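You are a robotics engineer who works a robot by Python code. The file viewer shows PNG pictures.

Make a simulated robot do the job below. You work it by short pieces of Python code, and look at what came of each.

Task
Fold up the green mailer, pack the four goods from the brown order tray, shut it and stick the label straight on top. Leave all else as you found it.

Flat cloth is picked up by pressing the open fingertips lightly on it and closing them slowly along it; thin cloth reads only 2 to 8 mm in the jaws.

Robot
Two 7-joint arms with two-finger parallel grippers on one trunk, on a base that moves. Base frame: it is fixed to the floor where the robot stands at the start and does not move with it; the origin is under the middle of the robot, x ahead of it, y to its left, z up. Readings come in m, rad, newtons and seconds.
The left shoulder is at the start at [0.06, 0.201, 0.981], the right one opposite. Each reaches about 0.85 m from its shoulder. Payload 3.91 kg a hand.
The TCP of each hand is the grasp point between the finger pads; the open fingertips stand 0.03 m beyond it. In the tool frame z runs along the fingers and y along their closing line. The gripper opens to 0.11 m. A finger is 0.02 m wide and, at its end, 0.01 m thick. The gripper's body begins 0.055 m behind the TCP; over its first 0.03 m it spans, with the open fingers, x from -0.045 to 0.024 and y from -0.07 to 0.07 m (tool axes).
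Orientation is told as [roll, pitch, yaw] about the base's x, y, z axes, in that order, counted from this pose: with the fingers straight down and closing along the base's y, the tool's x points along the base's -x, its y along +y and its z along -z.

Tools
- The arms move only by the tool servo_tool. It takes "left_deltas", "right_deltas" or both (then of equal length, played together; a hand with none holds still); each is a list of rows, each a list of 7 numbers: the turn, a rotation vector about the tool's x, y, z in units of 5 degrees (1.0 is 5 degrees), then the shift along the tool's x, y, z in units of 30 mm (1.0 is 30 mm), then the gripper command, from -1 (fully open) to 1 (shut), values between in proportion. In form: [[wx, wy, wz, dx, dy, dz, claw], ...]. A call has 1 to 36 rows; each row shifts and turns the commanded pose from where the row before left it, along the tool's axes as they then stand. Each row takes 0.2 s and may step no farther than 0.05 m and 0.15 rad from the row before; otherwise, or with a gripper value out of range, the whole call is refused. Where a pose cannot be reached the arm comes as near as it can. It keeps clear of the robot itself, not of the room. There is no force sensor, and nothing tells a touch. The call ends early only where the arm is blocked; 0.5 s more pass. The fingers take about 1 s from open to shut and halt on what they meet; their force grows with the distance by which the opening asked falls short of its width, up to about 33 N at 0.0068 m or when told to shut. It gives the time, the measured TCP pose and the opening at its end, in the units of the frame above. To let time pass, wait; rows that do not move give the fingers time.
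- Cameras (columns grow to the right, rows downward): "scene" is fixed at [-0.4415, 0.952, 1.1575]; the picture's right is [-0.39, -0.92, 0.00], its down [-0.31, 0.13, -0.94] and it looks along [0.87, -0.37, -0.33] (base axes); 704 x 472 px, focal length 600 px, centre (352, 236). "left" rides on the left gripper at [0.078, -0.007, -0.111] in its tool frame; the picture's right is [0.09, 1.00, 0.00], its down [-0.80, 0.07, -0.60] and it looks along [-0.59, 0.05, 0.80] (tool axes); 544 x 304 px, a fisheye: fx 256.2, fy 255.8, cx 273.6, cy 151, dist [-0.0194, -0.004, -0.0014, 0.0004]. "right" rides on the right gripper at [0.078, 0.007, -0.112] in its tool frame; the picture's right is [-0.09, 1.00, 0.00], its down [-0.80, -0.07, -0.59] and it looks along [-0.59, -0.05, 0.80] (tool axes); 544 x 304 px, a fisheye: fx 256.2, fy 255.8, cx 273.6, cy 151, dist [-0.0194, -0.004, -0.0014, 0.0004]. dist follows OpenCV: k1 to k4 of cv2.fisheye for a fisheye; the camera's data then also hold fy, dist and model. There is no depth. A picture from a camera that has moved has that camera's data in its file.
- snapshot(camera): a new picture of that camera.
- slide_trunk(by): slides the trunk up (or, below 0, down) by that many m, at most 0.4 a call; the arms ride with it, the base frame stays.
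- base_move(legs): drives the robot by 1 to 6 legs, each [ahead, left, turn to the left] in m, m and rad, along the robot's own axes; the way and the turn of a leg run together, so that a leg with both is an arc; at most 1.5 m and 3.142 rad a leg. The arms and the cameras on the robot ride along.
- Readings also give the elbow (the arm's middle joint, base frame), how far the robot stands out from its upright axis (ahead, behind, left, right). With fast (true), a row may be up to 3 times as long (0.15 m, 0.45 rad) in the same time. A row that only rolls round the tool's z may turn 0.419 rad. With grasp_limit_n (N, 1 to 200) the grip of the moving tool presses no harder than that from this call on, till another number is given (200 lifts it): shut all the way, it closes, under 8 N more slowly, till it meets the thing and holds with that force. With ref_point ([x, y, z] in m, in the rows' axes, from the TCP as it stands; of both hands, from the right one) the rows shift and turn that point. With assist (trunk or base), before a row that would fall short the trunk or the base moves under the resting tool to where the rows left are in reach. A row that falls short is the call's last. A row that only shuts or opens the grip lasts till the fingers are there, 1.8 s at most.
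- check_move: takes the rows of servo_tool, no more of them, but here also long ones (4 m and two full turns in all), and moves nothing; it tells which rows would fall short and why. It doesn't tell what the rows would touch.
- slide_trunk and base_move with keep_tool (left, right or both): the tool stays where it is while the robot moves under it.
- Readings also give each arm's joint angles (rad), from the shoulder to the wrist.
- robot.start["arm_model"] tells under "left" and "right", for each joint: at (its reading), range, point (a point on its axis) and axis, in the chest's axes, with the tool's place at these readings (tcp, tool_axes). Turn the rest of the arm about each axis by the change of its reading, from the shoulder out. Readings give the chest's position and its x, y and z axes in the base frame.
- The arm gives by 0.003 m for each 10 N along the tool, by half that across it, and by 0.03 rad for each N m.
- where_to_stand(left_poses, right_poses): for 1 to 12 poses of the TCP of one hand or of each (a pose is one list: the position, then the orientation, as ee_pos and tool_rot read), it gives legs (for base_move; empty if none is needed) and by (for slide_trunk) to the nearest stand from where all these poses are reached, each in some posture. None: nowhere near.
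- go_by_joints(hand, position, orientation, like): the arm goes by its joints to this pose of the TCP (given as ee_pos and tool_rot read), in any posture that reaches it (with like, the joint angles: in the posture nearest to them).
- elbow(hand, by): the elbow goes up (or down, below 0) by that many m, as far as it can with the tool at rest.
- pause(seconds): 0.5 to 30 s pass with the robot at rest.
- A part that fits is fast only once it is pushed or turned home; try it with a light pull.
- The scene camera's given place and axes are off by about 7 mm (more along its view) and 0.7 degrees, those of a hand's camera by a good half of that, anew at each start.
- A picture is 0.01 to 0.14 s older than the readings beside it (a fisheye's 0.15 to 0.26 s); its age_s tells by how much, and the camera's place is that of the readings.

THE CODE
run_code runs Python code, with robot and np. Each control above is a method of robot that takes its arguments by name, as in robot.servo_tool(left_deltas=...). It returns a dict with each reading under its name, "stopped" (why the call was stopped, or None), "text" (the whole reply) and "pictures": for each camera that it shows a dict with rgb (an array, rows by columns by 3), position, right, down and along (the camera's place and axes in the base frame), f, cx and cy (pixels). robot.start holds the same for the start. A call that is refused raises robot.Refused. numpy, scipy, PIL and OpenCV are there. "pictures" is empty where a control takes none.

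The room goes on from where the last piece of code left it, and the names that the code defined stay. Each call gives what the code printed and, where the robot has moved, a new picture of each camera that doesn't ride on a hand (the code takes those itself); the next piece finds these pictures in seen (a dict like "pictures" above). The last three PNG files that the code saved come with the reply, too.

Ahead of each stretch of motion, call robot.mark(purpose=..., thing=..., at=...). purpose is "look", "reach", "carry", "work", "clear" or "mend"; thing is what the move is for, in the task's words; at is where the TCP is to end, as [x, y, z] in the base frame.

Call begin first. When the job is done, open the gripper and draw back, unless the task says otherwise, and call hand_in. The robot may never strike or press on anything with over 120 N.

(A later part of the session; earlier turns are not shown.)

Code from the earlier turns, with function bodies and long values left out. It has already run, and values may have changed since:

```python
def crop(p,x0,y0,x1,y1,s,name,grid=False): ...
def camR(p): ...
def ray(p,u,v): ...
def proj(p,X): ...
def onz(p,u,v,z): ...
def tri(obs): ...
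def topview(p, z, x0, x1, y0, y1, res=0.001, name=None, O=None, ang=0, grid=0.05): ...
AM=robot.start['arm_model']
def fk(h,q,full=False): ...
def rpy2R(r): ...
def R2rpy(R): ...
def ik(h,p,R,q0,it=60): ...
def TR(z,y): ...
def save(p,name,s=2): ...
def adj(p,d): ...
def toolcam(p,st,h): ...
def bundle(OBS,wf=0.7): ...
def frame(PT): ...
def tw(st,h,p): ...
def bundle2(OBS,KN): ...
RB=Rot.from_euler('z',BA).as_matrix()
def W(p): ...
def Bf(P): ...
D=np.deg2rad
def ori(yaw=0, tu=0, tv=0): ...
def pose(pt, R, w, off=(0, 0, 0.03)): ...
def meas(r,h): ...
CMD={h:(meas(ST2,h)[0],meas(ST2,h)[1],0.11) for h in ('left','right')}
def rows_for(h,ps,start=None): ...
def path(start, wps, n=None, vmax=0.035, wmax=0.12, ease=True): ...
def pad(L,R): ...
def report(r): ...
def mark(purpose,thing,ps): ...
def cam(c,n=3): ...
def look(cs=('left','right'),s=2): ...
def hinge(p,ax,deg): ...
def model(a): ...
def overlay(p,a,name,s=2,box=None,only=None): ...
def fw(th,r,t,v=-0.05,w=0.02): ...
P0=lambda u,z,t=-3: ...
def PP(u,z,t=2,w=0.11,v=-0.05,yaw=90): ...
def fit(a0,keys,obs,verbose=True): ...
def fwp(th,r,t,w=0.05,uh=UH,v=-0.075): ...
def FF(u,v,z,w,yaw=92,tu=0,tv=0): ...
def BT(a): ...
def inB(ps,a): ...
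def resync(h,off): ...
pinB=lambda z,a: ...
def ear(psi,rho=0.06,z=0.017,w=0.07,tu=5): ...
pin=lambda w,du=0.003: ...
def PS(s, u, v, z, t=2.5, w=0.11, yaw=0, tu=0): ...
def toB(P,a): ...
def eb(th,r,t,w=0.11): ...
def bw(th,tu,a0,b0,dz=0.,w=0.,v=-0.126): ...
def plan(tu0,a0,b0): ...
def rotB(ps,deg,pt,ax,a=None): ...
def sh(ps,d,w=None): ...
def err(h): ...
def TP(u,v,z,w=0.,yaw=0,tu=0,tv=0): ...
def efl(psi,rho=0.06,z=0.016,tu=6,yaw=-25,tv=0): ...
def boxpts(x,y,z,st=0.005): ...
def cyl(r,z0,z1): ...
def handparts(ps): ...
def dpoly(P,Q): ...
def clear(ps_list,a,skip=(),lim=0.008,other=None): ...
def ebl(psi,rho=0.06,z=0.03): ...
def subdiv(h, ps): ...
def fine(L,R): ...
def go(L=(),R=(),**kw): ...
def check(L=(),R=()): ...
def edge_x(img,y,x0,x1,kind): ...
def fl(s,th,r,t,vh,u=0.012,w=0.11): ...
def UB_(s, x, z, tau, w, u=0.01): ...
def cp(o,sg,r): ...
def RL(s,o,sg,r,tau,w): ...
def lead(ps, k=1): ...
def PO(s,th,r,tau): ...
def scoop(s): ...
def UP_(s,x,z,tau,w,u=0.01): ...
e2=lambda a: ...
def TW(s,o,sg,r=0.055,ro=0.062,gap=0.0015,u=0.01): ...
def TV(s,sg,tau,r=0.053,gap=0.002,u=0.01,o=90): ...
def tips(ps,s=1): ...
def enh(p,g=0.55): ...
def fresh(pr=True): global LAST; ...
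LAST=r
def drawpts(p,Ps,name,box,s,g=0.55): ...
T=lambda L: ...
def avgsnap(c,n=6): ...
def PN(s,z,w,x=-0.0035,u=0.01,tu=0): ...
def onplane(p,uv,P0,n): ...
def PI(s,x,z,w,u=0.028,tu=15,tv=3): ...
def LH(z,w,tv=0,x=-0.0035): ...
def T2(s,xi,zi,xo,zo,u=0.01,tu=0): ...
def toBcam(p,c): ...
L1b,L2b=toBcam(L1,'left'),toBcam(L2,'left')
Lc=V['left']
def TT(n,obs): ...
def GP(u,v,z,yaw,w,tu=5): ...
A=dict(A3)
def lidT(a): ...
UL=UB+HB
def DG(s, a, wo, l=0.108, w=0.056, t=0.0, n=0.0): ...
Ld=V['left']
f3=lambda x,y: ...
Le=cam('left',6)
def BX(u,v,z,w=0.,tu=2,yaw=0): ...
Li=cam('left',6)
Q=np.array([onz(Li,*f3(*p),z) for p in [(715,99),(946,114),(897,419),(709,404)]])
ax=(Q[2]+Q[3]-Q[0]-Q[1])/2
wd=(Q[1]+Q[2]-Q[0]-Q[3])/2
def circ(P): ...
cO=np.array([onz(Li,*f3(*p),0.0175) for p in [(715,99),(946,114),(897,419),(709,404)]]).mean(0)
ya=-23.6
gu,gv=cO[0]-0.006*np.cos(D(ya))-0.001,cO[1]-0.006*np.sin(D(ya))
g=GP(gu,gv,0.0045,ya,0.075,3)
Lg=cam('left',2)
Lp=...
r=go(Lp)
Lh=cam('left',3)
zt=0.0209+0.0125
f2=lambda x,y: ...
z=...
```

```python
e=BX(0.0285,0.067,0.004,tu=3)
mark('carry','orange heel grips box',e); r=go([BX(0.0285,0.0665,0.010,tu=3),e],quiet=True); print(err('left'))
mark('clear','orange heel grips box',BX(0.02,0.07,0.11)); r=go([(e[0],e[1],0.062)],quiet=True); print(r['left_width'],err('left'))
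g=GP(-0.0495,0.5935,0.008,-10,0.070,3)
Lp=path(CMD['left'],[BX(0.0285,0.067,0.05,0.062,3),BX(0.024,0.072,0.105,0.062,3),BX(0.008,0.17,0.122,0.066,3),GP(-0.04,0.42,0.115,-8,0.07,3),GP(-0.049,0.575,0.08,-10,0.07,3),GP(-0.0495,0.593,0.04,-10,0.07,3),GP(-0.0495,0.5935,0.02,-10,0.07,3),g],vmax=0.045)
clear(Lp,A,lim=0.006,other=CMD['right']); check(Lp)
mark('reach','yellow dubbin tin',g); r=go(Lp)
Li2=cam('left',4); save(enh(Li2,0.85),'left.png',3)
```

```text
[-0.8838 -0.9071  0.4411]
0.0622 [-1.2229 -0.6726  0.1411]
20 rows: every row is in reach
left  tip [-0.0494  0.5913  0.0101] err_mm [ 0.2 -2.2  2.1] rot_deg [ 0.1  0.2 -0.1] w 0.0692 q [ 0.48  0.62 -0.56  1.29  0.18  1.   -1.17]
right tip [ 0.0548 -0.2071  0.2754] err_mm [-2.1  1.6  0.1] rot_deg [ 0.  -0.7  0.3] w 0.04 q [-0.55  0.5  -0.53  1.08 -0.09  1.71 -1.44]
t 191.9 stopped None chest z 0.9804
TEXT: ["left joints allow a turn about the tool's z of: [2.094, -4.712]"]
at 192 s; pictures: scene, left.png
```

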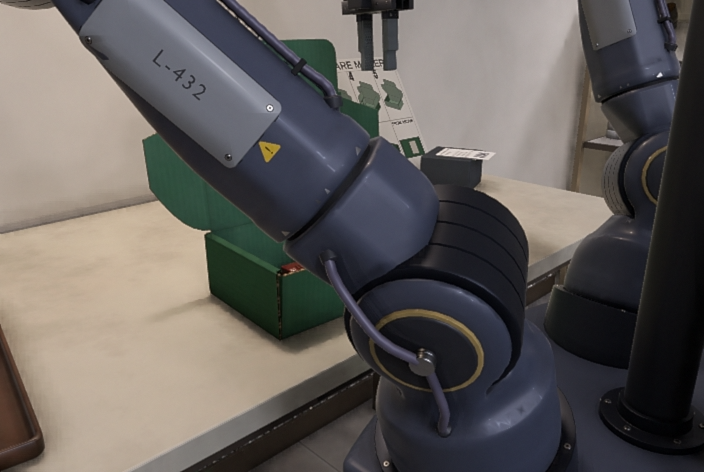

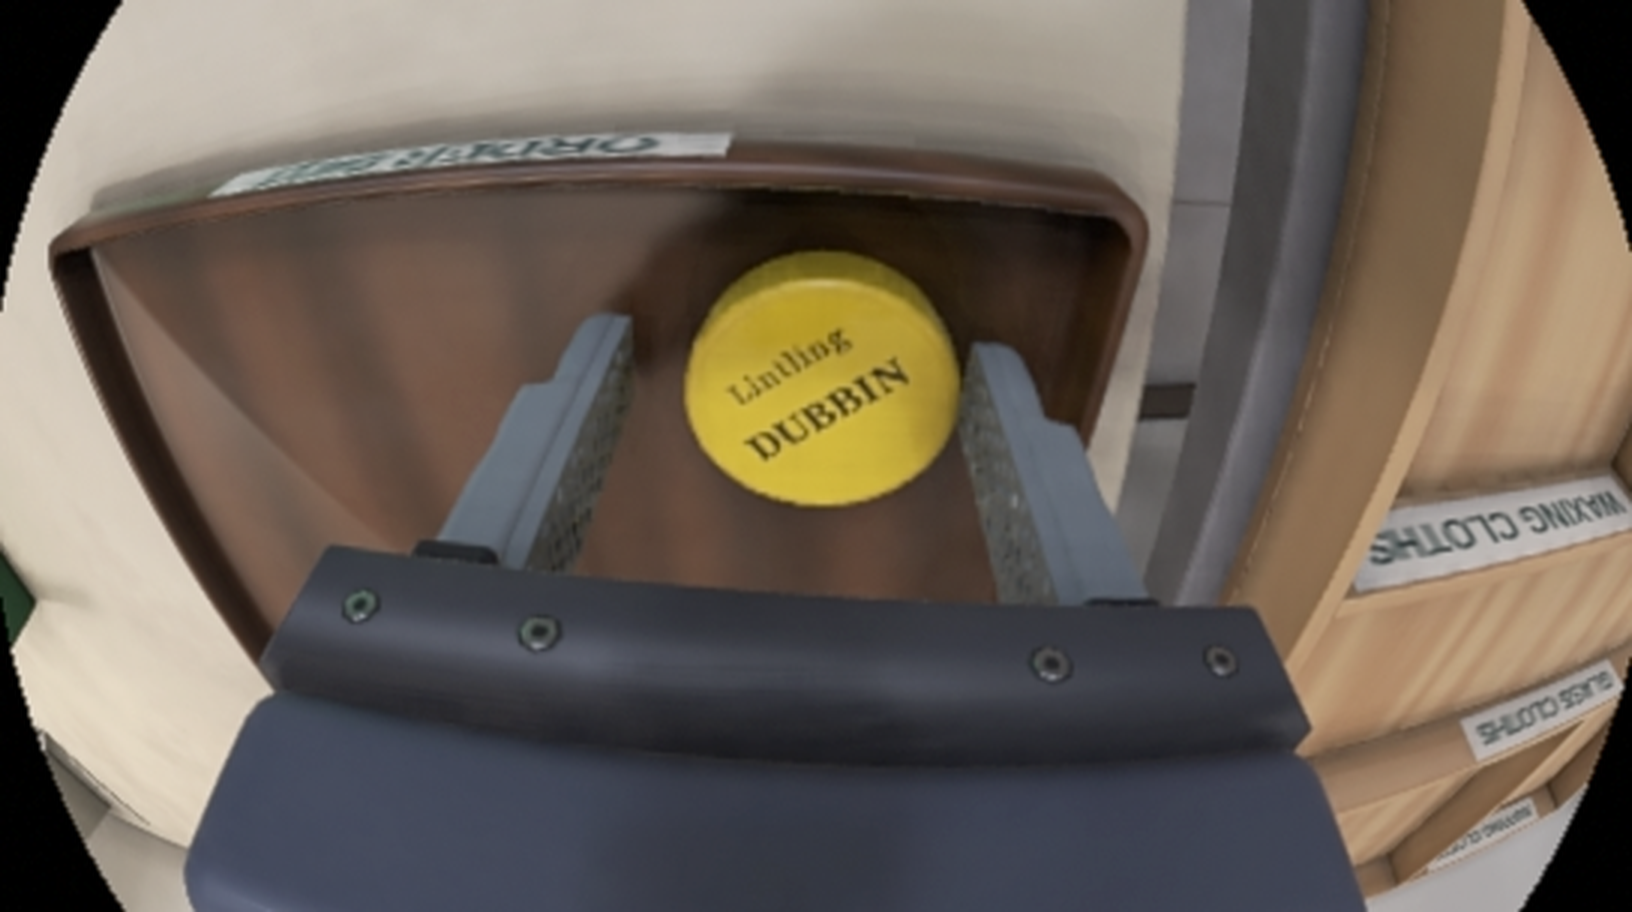

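```python
c_,d_=circ([onz(Li2,*f3(*p),0.026) for p in [(685,385),(705,455),(760,497),(825,507),(900,485),(950,432),(958,375),(900,298),(820,278),(735,305)]]); print(c_,d_)
p_,R_,w_=meas(LAST,'left'); tip=p_+0.03*R_[:,2]; dd=c_-tip[:2]; print(dd)
g=GP(-0.0495+np.clip(dd[0],-0.004,0.004),0.5935+np.clip(dd[1],-0.004,0.004),0.008,-10,0.070,3)
mark('reach','yellow dubbin tin',g); r=go([g,(g[0],g[1],0.0)],quiet=True); print(r['left_width'],err('left'))
assert 0.048<r['left_width']<0.058
Lp=path(CMD['left'],[GP(-0.049,0.592,0.05,-10,0.,3),GP(-0.052,0.50,0.11,-9,0.,3),BX(-0.037,0.22,0.128,tu=3),BX(-0.038,0.10,0.12,tu=3),BX(-0.039,0.068,0.09,tu=3),BX(-0.039,0.067,0.05,tu=3),BX(-0.039,0.067,0.028,tu=3)],vmax=0.045)
clear(Lp,A,lim=0.006,other=CMD['right']); check(Lp)
mark('carry','yellow dubbin tin',BX(-0.039,0.067,0.007,tu=3)); r=go(Lp)
print(toB(meas(LAST,'left')[0]+0.03*meas(LAST,'left')[1][:,2],A))
Lh=cam('left',3); overlay(enh(Lh,0.65),A,'b.png',3)
```

```text
[-0.0496  0.596 ] 0.0542
[-0.0002  0.0047]
0.0545 [-0.0939 -2.0048  2.8411]
18 rows: every row is in reach
left  tip [-0.0694  0.0581  0.0303] err_mm [-0.2 -2.3  2.2] rot_deg [-0.1 -0.3 -0.1] w 0.0545 q [-0.73  0.54 -0.3   2.04 -0.28  0.7   0.6 ]
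right tip [ 0.0537 -0.2092  0.276 ] err_mm [-3.2 -0.5  0.7] rot_deg [ 0.1 -0.7  0.3] w 0.04 q [-0.54  0.5  -0.53  1.08 -0.09  1.71 -1.44]
t 198.1 stopped None chest z 0.9814
TEXT: ["left joints allow a turn about the tool's z of: [4.189, -3.491]"]
[-0.0389  0.0647  0.0303]
at 198 s; pictures: scene, b.png
```

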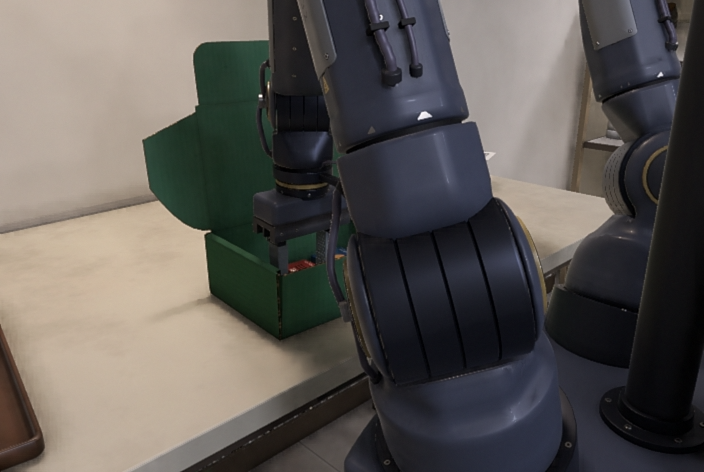

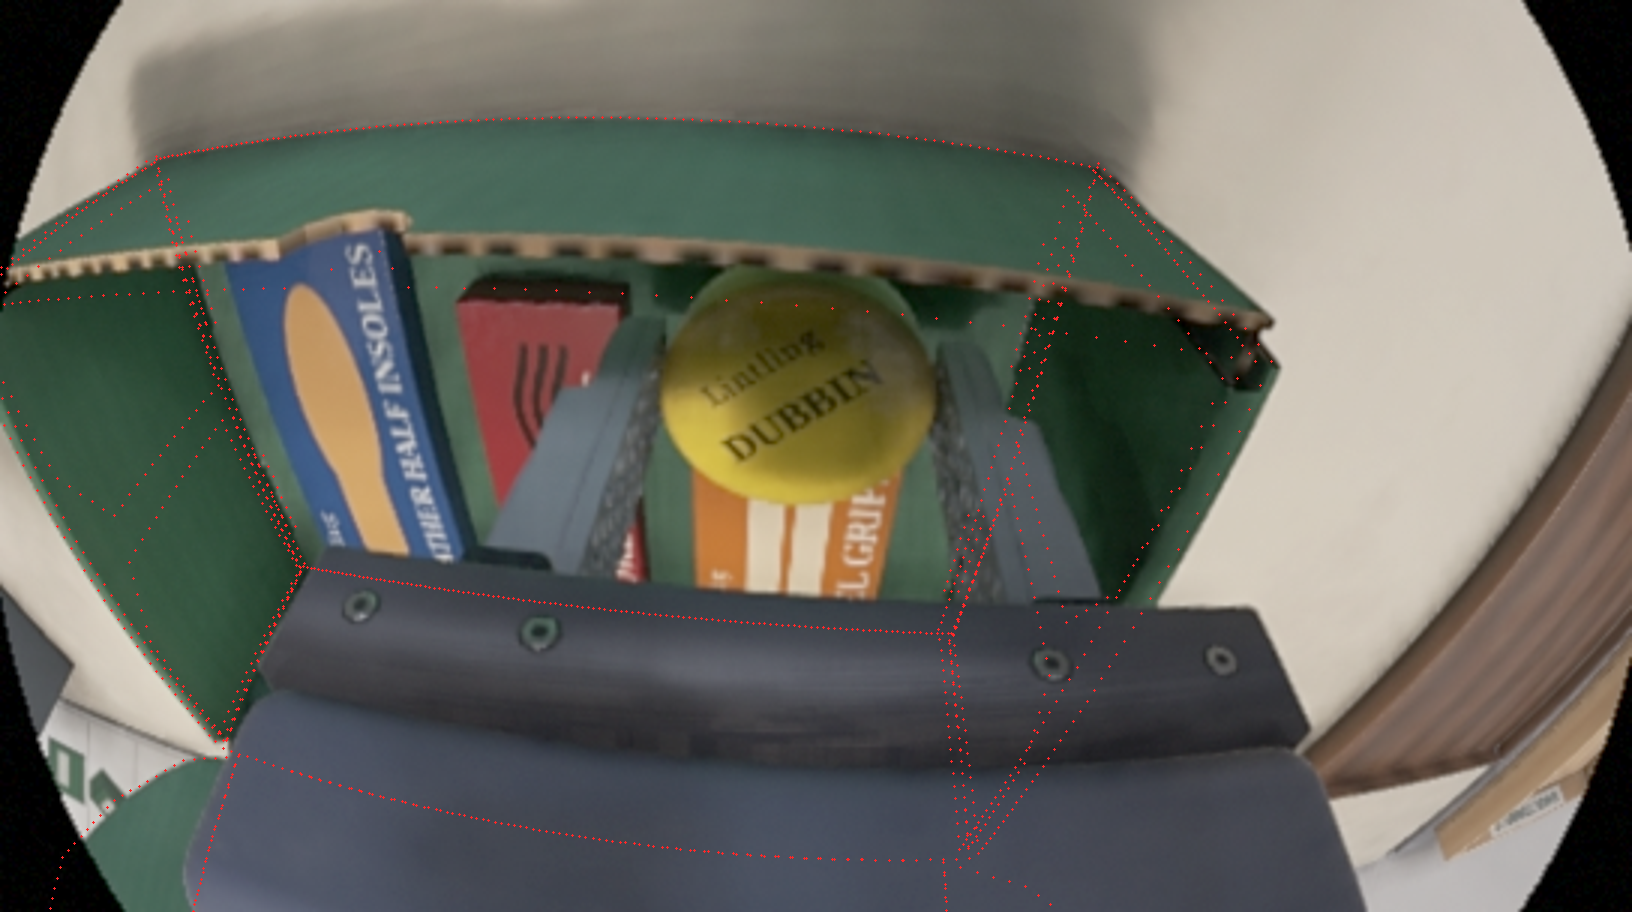

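```python
e=BX(-0.040,0.0675,0.006,tu=3)
mark('carry','yellow dubbin tin',e); r=go([BX(-0.040,0.0675,0.014,tu=3),e],quiet=True); print(err('left'))
mark('clear','yellow dubbin tin',BX(-0.035,0.07,0.11)); r=go([(e[0],e[1],0.0625)],quiet=True); print(r['left_width'],err('left'))
A['lid']=-2.5
g=DG(1,A,0.04,l=0.19,w=0.062)
Lp1=path(CMD['left'],[BX(-0.040,0.0675,0.05,0.0625,3),BX(-0.035,0.072,0.11,0.06,3),TP(-0.01,0.125,0.20,0.05,yaw=-35,tu=2),TP(0.04,0.172,0.265,0.04,yaw=-72),g],vmax=0.04)
clear(Lp1,A,lim=0.008,other=CMD['right']); check(Lp1)
mark('reach','green mailer left dust flap',g); r=go(Lp1)
V={c:cam(c,6) for c in ('left','right')}; Sc=cam('scene',6)
overlay(enh(V['left'],0.7),A,'a.png',3); overlay(enh(V['right'],0.7),A,'b.png',3); overlay(enh(Sc,0.7),A,'c.png',3,(100,0,480,360))
```

```text
[-0.0071 -1.7959  1.1411]
0.0635 [ 0.0512 -1.9247  0.6411]
0 [-0.07   0.061  0.025] f+/iL 7
1 [-0.07   0.061  0.049] f+/iL 7
19 rows: every row is in reach
left  tip [0.0844 0.1627 0.2784] err_mm [-0.6 -0.5  3.4] rot_deg [-0.1  0.2  0.2] w 0.0405 q [-0.36  0.64 -0.14  0.84 -0.25  1.84 -1.44]
right tip [ 0.0535 -0.2088  0.2762] err_mm [-3.4 -0.2  0.9] rot_deg [ 0.1 -0.7  0.3] w 0.04 q [-0.55  0.5  -0.53  1.08 -0.1   1.71 -1.43]
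t 205.2 stopped None chest z 0.9811
TEXT: ["left joints allow a turn about the tool's z of: [1.745, -4.887]"]
at 205 s; pictures: scene, a.png, b.png, c.png
```

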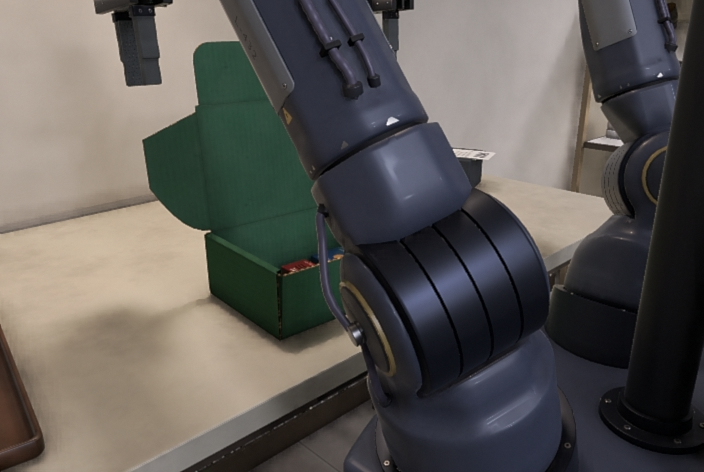

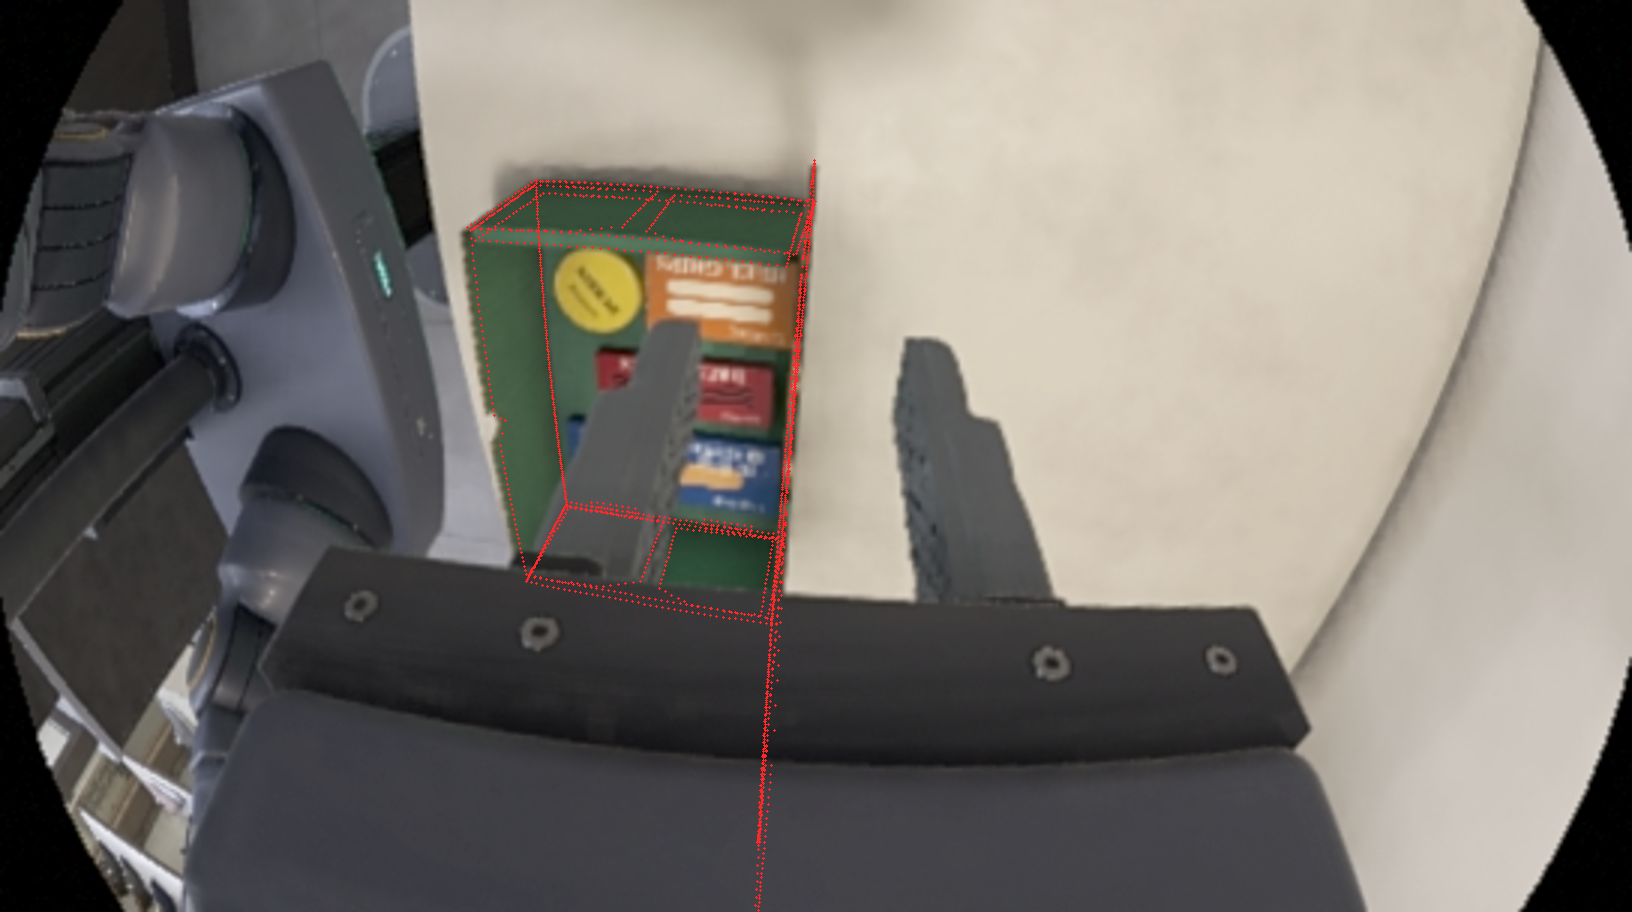

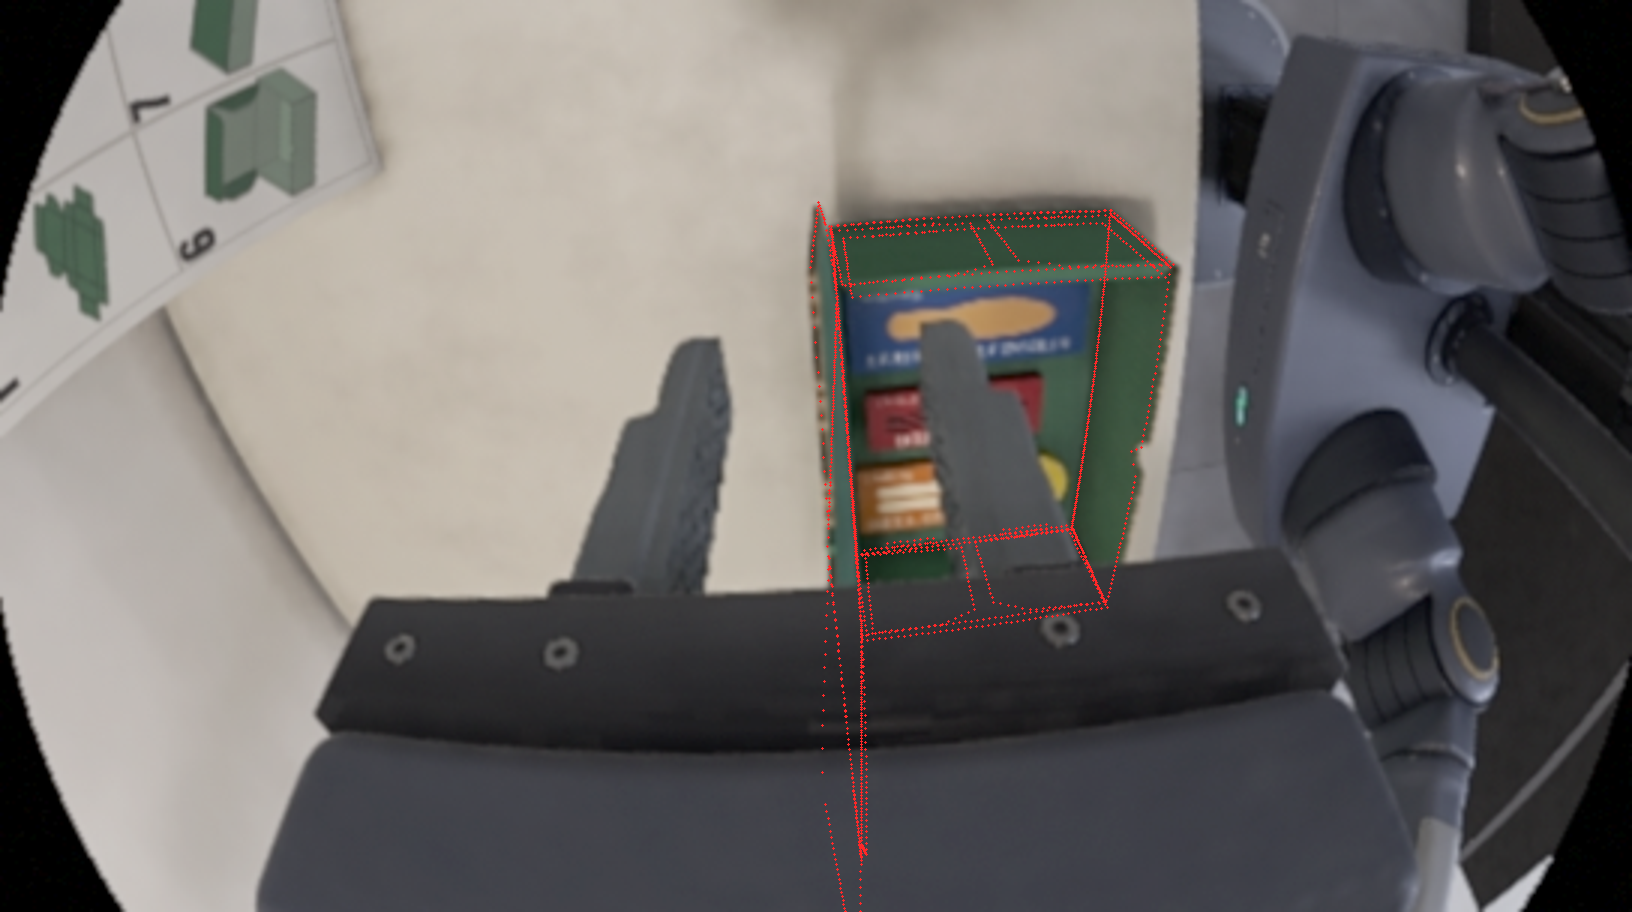

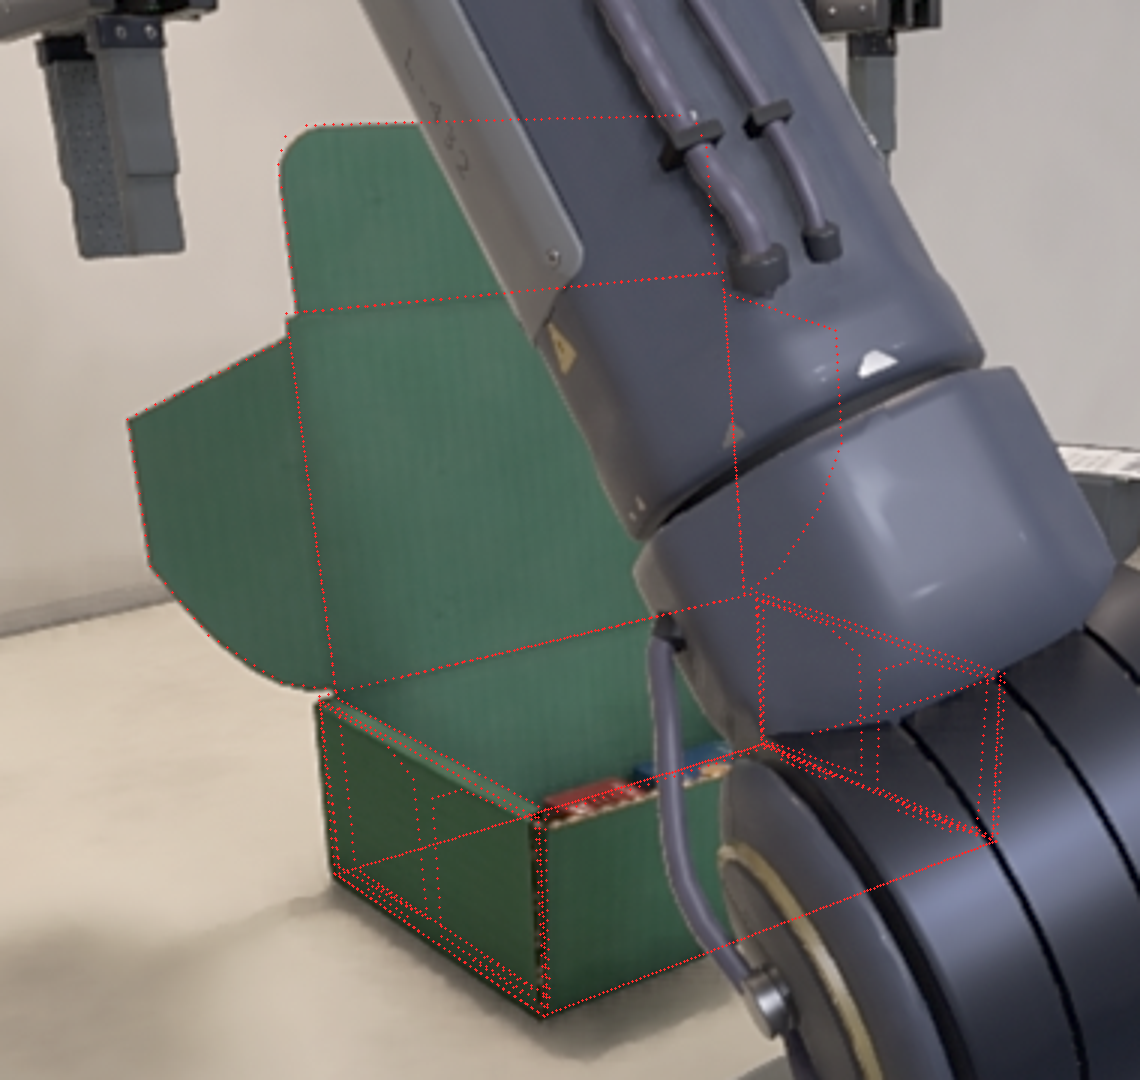

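```python
A['f']=87
def AL(al,phi,sh_=0.,tuck=0.,b=None,yaw=0.):
    a=dict(A); b=A['b'] if b is None else b
    a.update(dL=al,dR=al,b=b,lid=phi+90-b,tuck=tuck,du=A['du']+sh_,yaw=A['yaw']+yaw); return a
def TG(s,a,wo,r=0.045,v=0.093,t=0.,n=0.):
    # side grip on the tuck flap: fingers point inward, camera on the hinge side
    T=lidT(a)@hinge((UL+.165,0,0),(0,-1,0),a['tuck'])
    er,ev=T[:3,0],T[:3,1]; z=-s*ev*np.cos(D(t))+er*np.sin(D(t)); x=-er*np.cos(D(t))-s*ev*np.sin(D(t))
    pt=(T@np.array([UL+.165+r,s*v,n,1]))[:3]
    return pose(pt,np.c_[x,np.cross(z,x),z],wo)
ph0=A['b']+A['lid']-90; SH=0.12
seqA=[AL(0,ph0),AL(50,ph0),AL(98,ph0),AL(98,22,SH/2),AL(98,48,SH)]
L_=[DG(1,a,0.) for a in seqA]; R_=[DG(-1,a,0.) for a in seqA]
clear(L_,seqA,skip=('dL',),lim=0.01,other=R_); clear(R_,seqA,skip=('dR',),lim=0.01)
print(robot.check_move(left_deltas=rows_for('left',L_),right_deltas=rows_for('right',R_))['text'])
def chest():
    return Bf(LAST['chest position']),RB.T@np.array(LAST['chest axes']).T
def ikB(h,ps,q0):
    c,Rc=chest(); return ik(h,Rc.T@(ps[0]-c),Rc.T@ps[1],q0)
def iktrack(h,poses,q0=None,pr=True,start=None):
    q=np.array(LAST[h+'_joint angles'] if q0 is None else q0); a=start or CMD[h]
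    for b_ in poses:
        for p in path(a,[b_],ease=False): q,e=ikB(h,p,q)
        a=b_
        if pr: print(h,(b_[0]+0.03*b_[1][:,2]).round(3),q.round(2),round(e,4))
    return q
a=AL(90,48,SH)
R2_=[DG(-1,a,0.03,l=0.153),TG(-1,a,0.03,v=0.15),TG(-1,a,0.),TG(-1,AL(90,52,SH,50),0.),TG(-1,AL(90,57,SH,101),0.),TG(-1,AL(90,68,SH,101),0.)]
iktrack('right',R_+R2_); iktrack('left',L_)
print(robot.check_move(right_deltas=rows_for('right',R_+R2_))['text'])
print(AM['right']['range'])
```

```text
2 [0.017 0.098 0.199] body/tuck 1
3 [0.031 0.101 0.165] body/tuck 1
4 [0.065 0.103 0.117] body/tuck 1
2 [ 0.003 -0.122  0.199] body/tuck 1
3 [ 0.016 -0.119  0.165] body/tuck 1
4 [ 0.05  -0.117  0.117] body/tuck 1
every row is in reach
right [ 0.053 -0.189  0.193] [-0.53  0.55 -0.52  1.29 -0.07  1.49 -1.39] 0.0
right [ 0.012 -0.167  0.197] [-0.77  0.49 -0.71  1.44 -0.02  1.45 -0.5 ] 0.0001
right [ 0.003 -0.122  0.199] [-0.96  0.58 -0.89  1.45  0.11  1.45  0.34] 0.0001
right [ 0.016 -0.119  0.165] [-1.3   0.44 -1.05  1.88 -0.13  0.77  0.58] 0.0
right [ 0.05  -0.117  0.117] [-1.41  0.76 -1.22  2.2  -0.21 -0.04  0.84] 0.0001
right [ 0.016 -0.123  0.147] [-1.65  0.67 -1.4   2.27 -0.3   0.06  0.75] 0.0
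right [ 0.009 -0.154  0.226] [-0.17  0.61 -0.77  1.75 -1.79 -1.9  -0.14] 0.0
right [ 0.013 -0.097  0.226] [-0.36  0.66 -0.86  1.82 -1.67 -1.85 -0.15] 0.0
right [-0.005 -0.096  0.178] [-0.29  0.74 -0.81  1.89 -1.69 -1.85 -1.26] 0.0001
right [ 0.014 -0.097  0.134] [-0.19  0.87 -0.73  1.81 -1.67 -1.85 -2.3 ] 0.0001
right [ 0.007 -0.097  0.104] [-0.15  0.94 -0.71  1.82 -1.67 -1.84 -2.57] 0.0
left [0.077 0.158 0.193] [-0.31  0.61 -0.1   1.15 -0.27  1.56 -1.39] 0.0
left [0.033 0.141 0.197] [-0.48  0.51 -0.27  1.34 -0.19  1.49 -0.5 ] 0.0001
left [0.017 0.098 0.199] [-0.67  0.54 -0.42  1.37 -0.1   1.48  0.38] 0.0001
left [0.031 0.101 0.165] [-0.84  0.32 -0.5   1.84 -0.38  0.8   0.61] 0.0
left [0.065 0.103 0.117] [-1.3   0.71 -1.2   2.18 -0.91 -0.18  1.34] 0.0
every row is in reach
[[-2.25147, 2.25147], [-1.46608, 2.05949], [-2.56563, 2.56563], [0.03491, 2.6529], [-2.86234, 2.86234], [-2.00713, 2.00713], [-3.00197, 3.00197]]
at 205 s; pictures: scene
```

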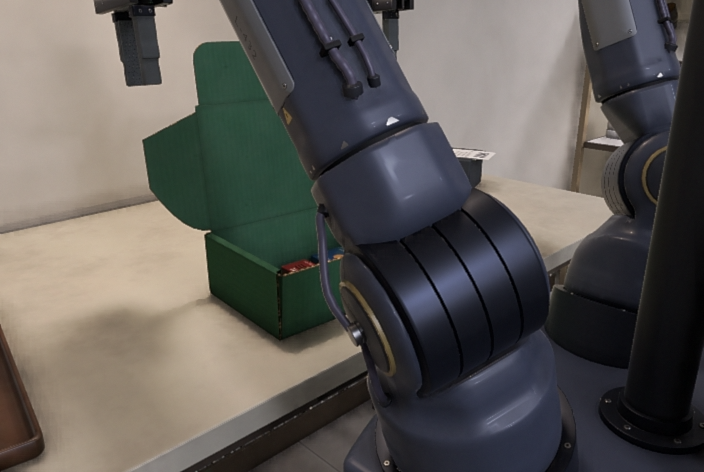

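```python
tD=4.; SH=0.14
a=AL(0,ph0)
Lp=path(CMD['left'],[DG(1,a,0.034,l=0.15,w=0.059,t=3),DG(1,a,0.03,l=0.106,t=tD)],n=5)
Rp=path(CMD['right'],[DG(-1,a,0.034,l=0.15,w=0.061,t=3),DG(-1,a,0.03,l=0.108,t=tD)],n=5)
Lp+=[Lp[-1][:2]+(0.,)]; Rp+=[Rp[-1][:2]+(0.,)]
check(Lp,Rp)
mark('reach','green mailer dust flaps',Lp[-1]); r=go(Lp,Rp,grasp_limit_n=200)
V={c:cam(c,6) for c in ('left','right')}; Sc=cam('scene',6)
overlay(enh(V['left'],0.7),A,'a.png',2); overlay(enh(V['right'],0.7),A,'b.png',2); overlay(enh(Sc,0.7),A,'c.png',3,(100,0,480,360))
```

```text
6 rows: every row is in reach
left  tip [0.0773 0.158  0.1934] err_mm [0.5 0.1 2. ] rot_deg [ 0.2 -0.3  0.1] w 0.0019 q [-0.29  0.6  -0.12  1.16 -0.2   1.54 -1.42]
right tip [ 0.0523 -0.1883  0.1939] err_mm [-1.2  1.2  0.5] rot_deg [-0.3 -0.5  0.1] w 0.002 q [-0.5   0.51 -0.49  1.32 -0.04  1.46 -1.42]
t 207.9 stopped None chest z 0.981
TEXT: ["left joints allow a turn about the tool's z of: [1.745, -5.061]", "right joints allow a turn about the tool's z of: [5.236, -1.745]"]
at 208 s; pictures: scene, a.png, b.png, c.png
```

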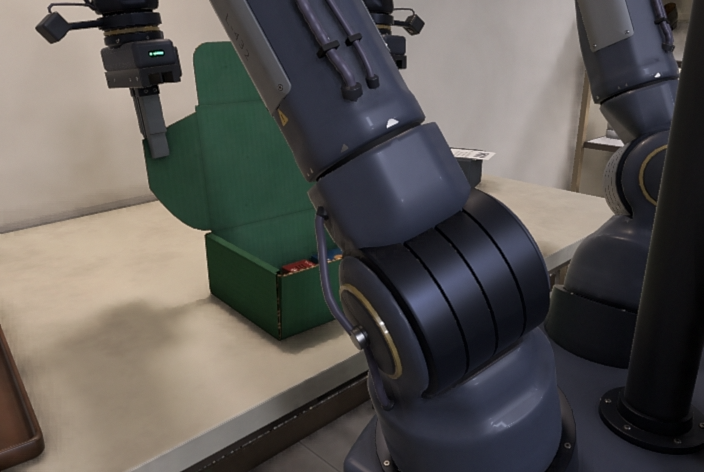

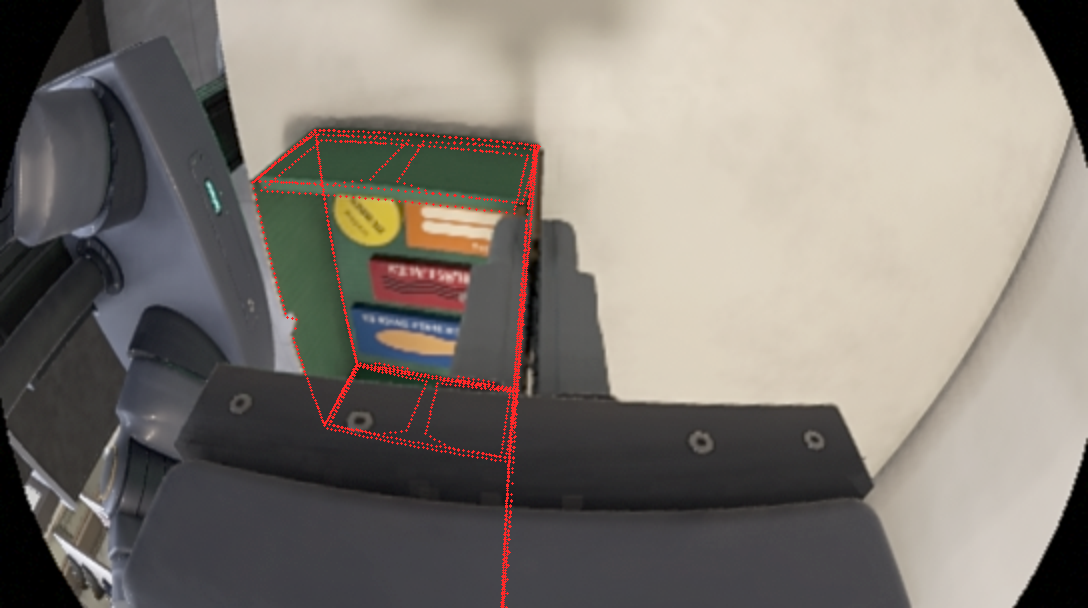

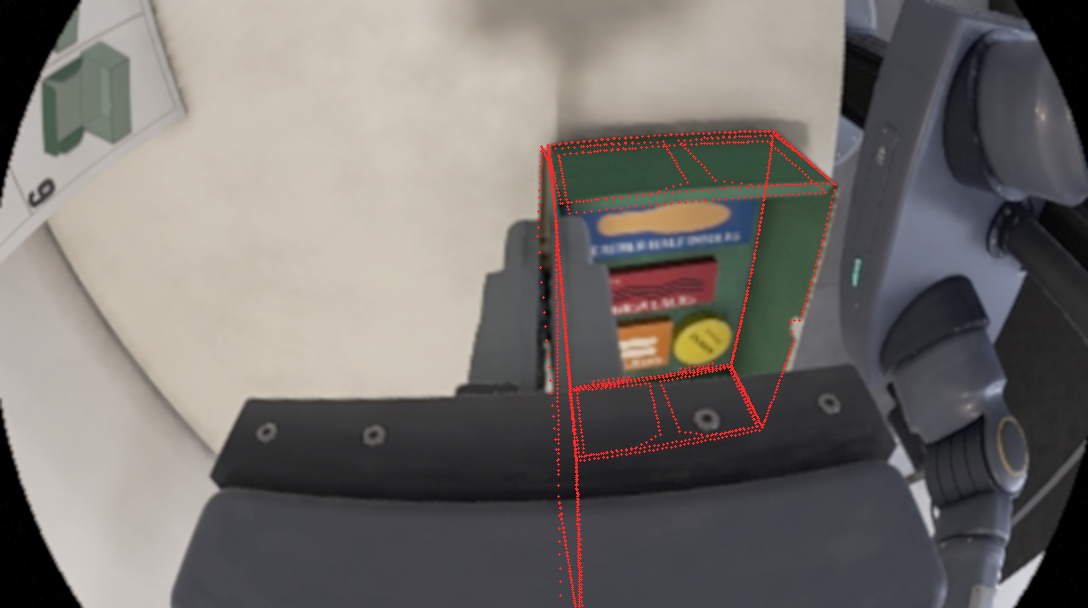

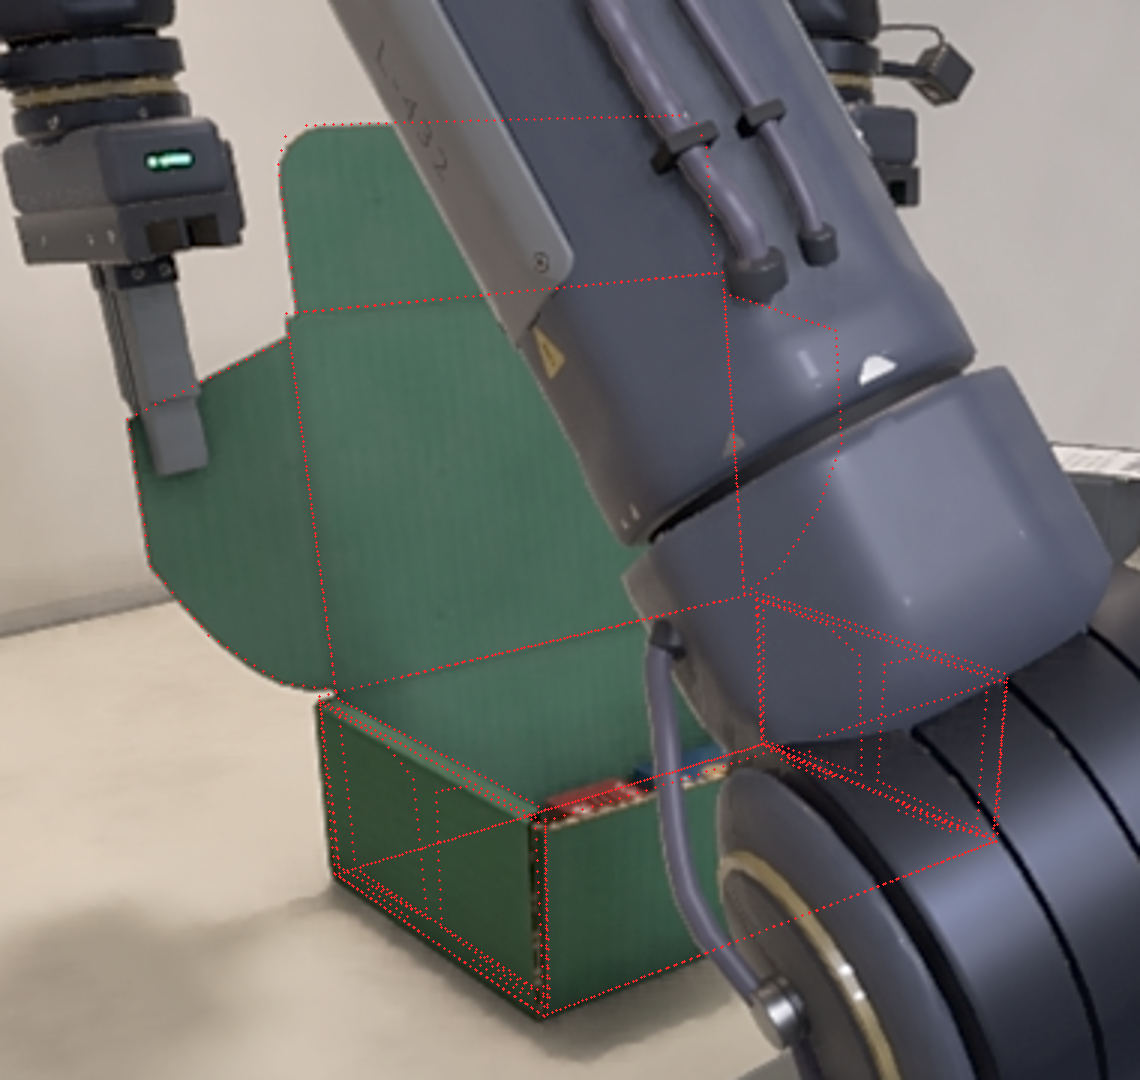

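```python
def DL(a,wo=0.,**k): return sh(DG(1,a,wo,t=tD,**k),[0,0,-0.002])
def DR(a,wo=0.,**k): return DG(-1,a,wo,t=tD,**k)
als=[4,11,19,27,35,43,51,59,67,75,83,90,95,97]
seq=[AL(x,ph0) for x in als]
Lp=[DL(a) for a in seq]; Rp=[DR(a) for a in seq]
check(Lp,Rp)
mark('work','green mailer dust flaps',Lp[-1]); r=go(Lp,Rp)
a=seq[-1]
V={c:cam(c,6) for c in ('left','right')}; Sc=cam('scene',6)
overlay(enh(V['left'],0.7),a,'a.png',2); overlay(enh(V['right'],0.7),a,'b.png',2); overlay(enh(Sc,0.7),a,'c.png',3,(100,0,480,360))
```

```text
14 rows: every row is in reach
left  tip [0.017  0.0973 0.1991] err_mm [-0.6 -1.5  2.4] rot_deg [-0.1 -0.5 -0.1] w 0.0019 q [-0.73  0.48 -0.45  1.44 -0.13  1.39  0.39]
right tip [-0.     -0.1231  0.2001] err_mm [-2.6 -0.1  1.4] rot_deg [-0.  -0.4  0.2] w 0.002 q [-1.02  0.5  -0.87  1.53  0.03  1.36  0.39]
t 211.1 stopped None chest z 0.9832
TEXT: ["left joints allow a turn about the tool's z of: [3.665, -3.491]", "right joints allow a turn about the tool's z of: [3.491, -3.665]"]
at 211 s; pictures: scene, a.png, b.png, c.png
```

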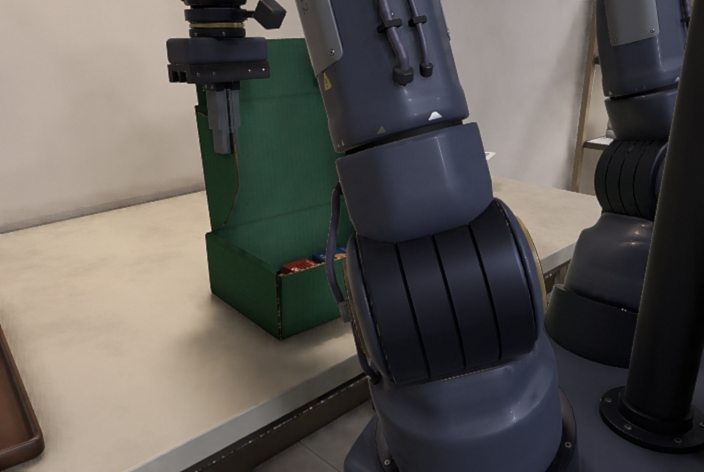

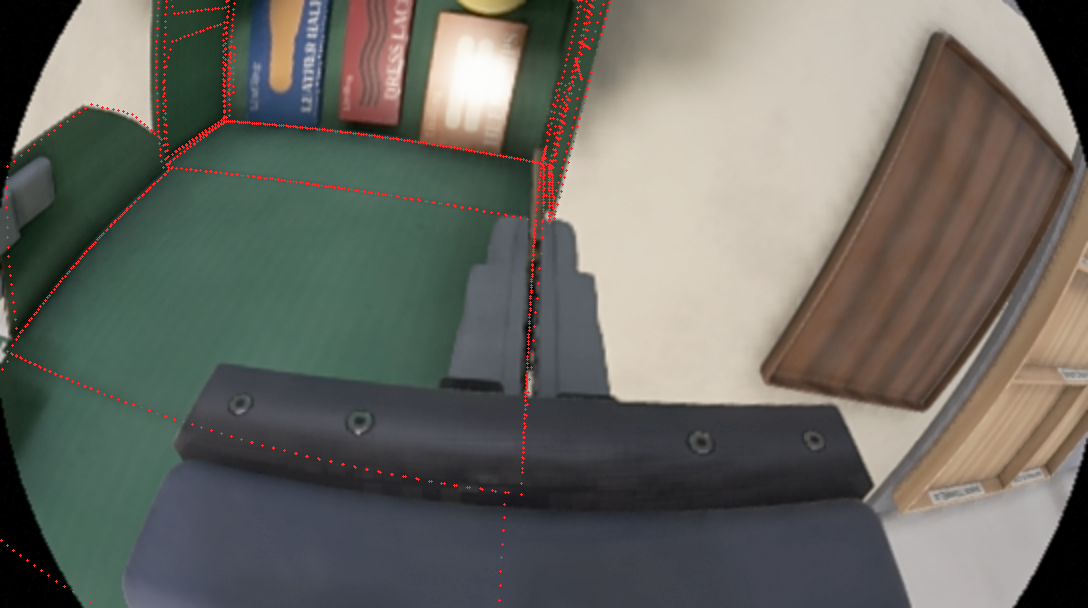

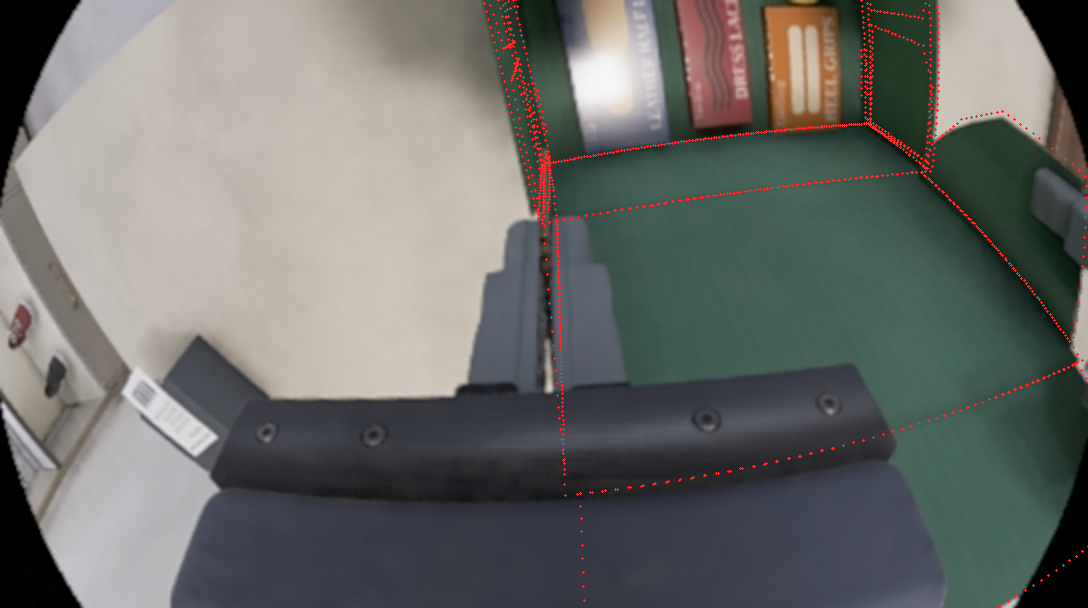

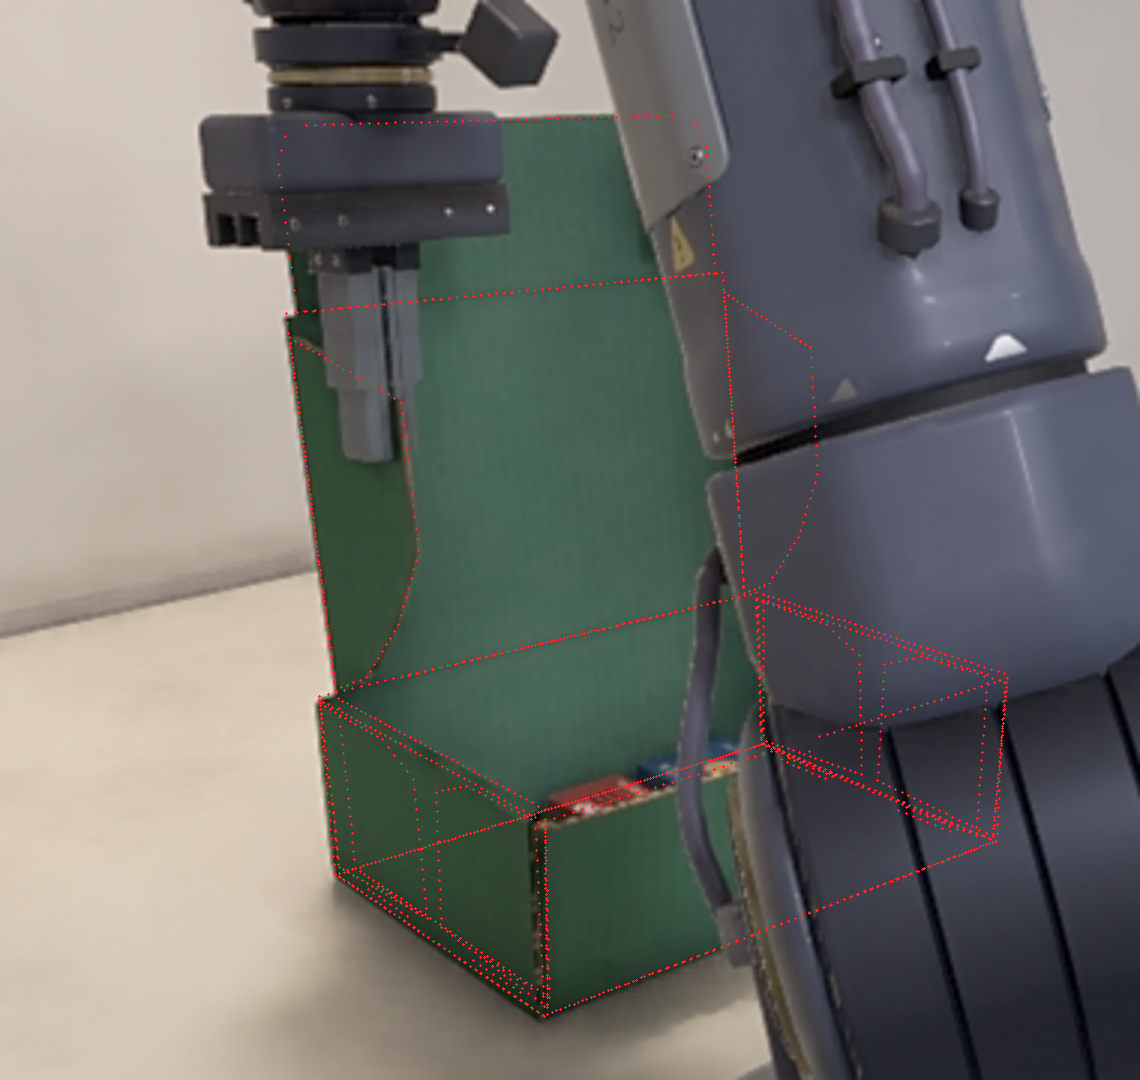

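```python
Rlab1=V['right']
def sm(t): return 0.5*t+0.5*t*t*(3-2*t)
N=12; ts=[sm((i+1)/N) for i in range(N)]
seq=[AL(97,ph0+(46-ph0)*t,SH*t) for t in ts]
Lp=[DL(a) for a in seq]; Rp=[DR(a) for a in seq]
check(Lp,Rp)
mark('work','green mailer lid',Lp[-1]); r=go(Lp[:6],Rp[:6])
a=seq[5]
V={c:cam(c,4) for c in ('left','right')}; Sc=cam('scene',4)
overlay(enh(V['left'],0.7),a,'a.png',2); overlay(enh(V['right'],0.7),a,'b.png',2); overlay(enh(Sc,0.7),a,'c.png',4,(100,60,380,340))
```

```text
12 rows: every row is in reach
left  tip [0.0411 0.1017 0.1693] err_mm [-1.7 -0.2  3.4] rot_deg [-0.1  0.1  0.1] w 0.0019 q [-0.86  0.33 -0.52  1.83 -0.4   0.77  0.61]
right tip [ 0.0263 -0.1188  0.1691] err_mm [-1.8  1.1  1.1] rot_deg [ 0.  -0.3  0.2] w 0.002 q [-1.27  0.42 -1.    1.88 -0.22  0.74  0.63]
t 212.8 stopped None chest z 0.9832
TEXT: ["left joints allow a turn about the tool's z of: [3.84, -3.665]", "right joints allow a turn about the tool's z of: [3.491, -4.014]"]
at 213 s; pictures: scene, a.png, b.png, c.png
```

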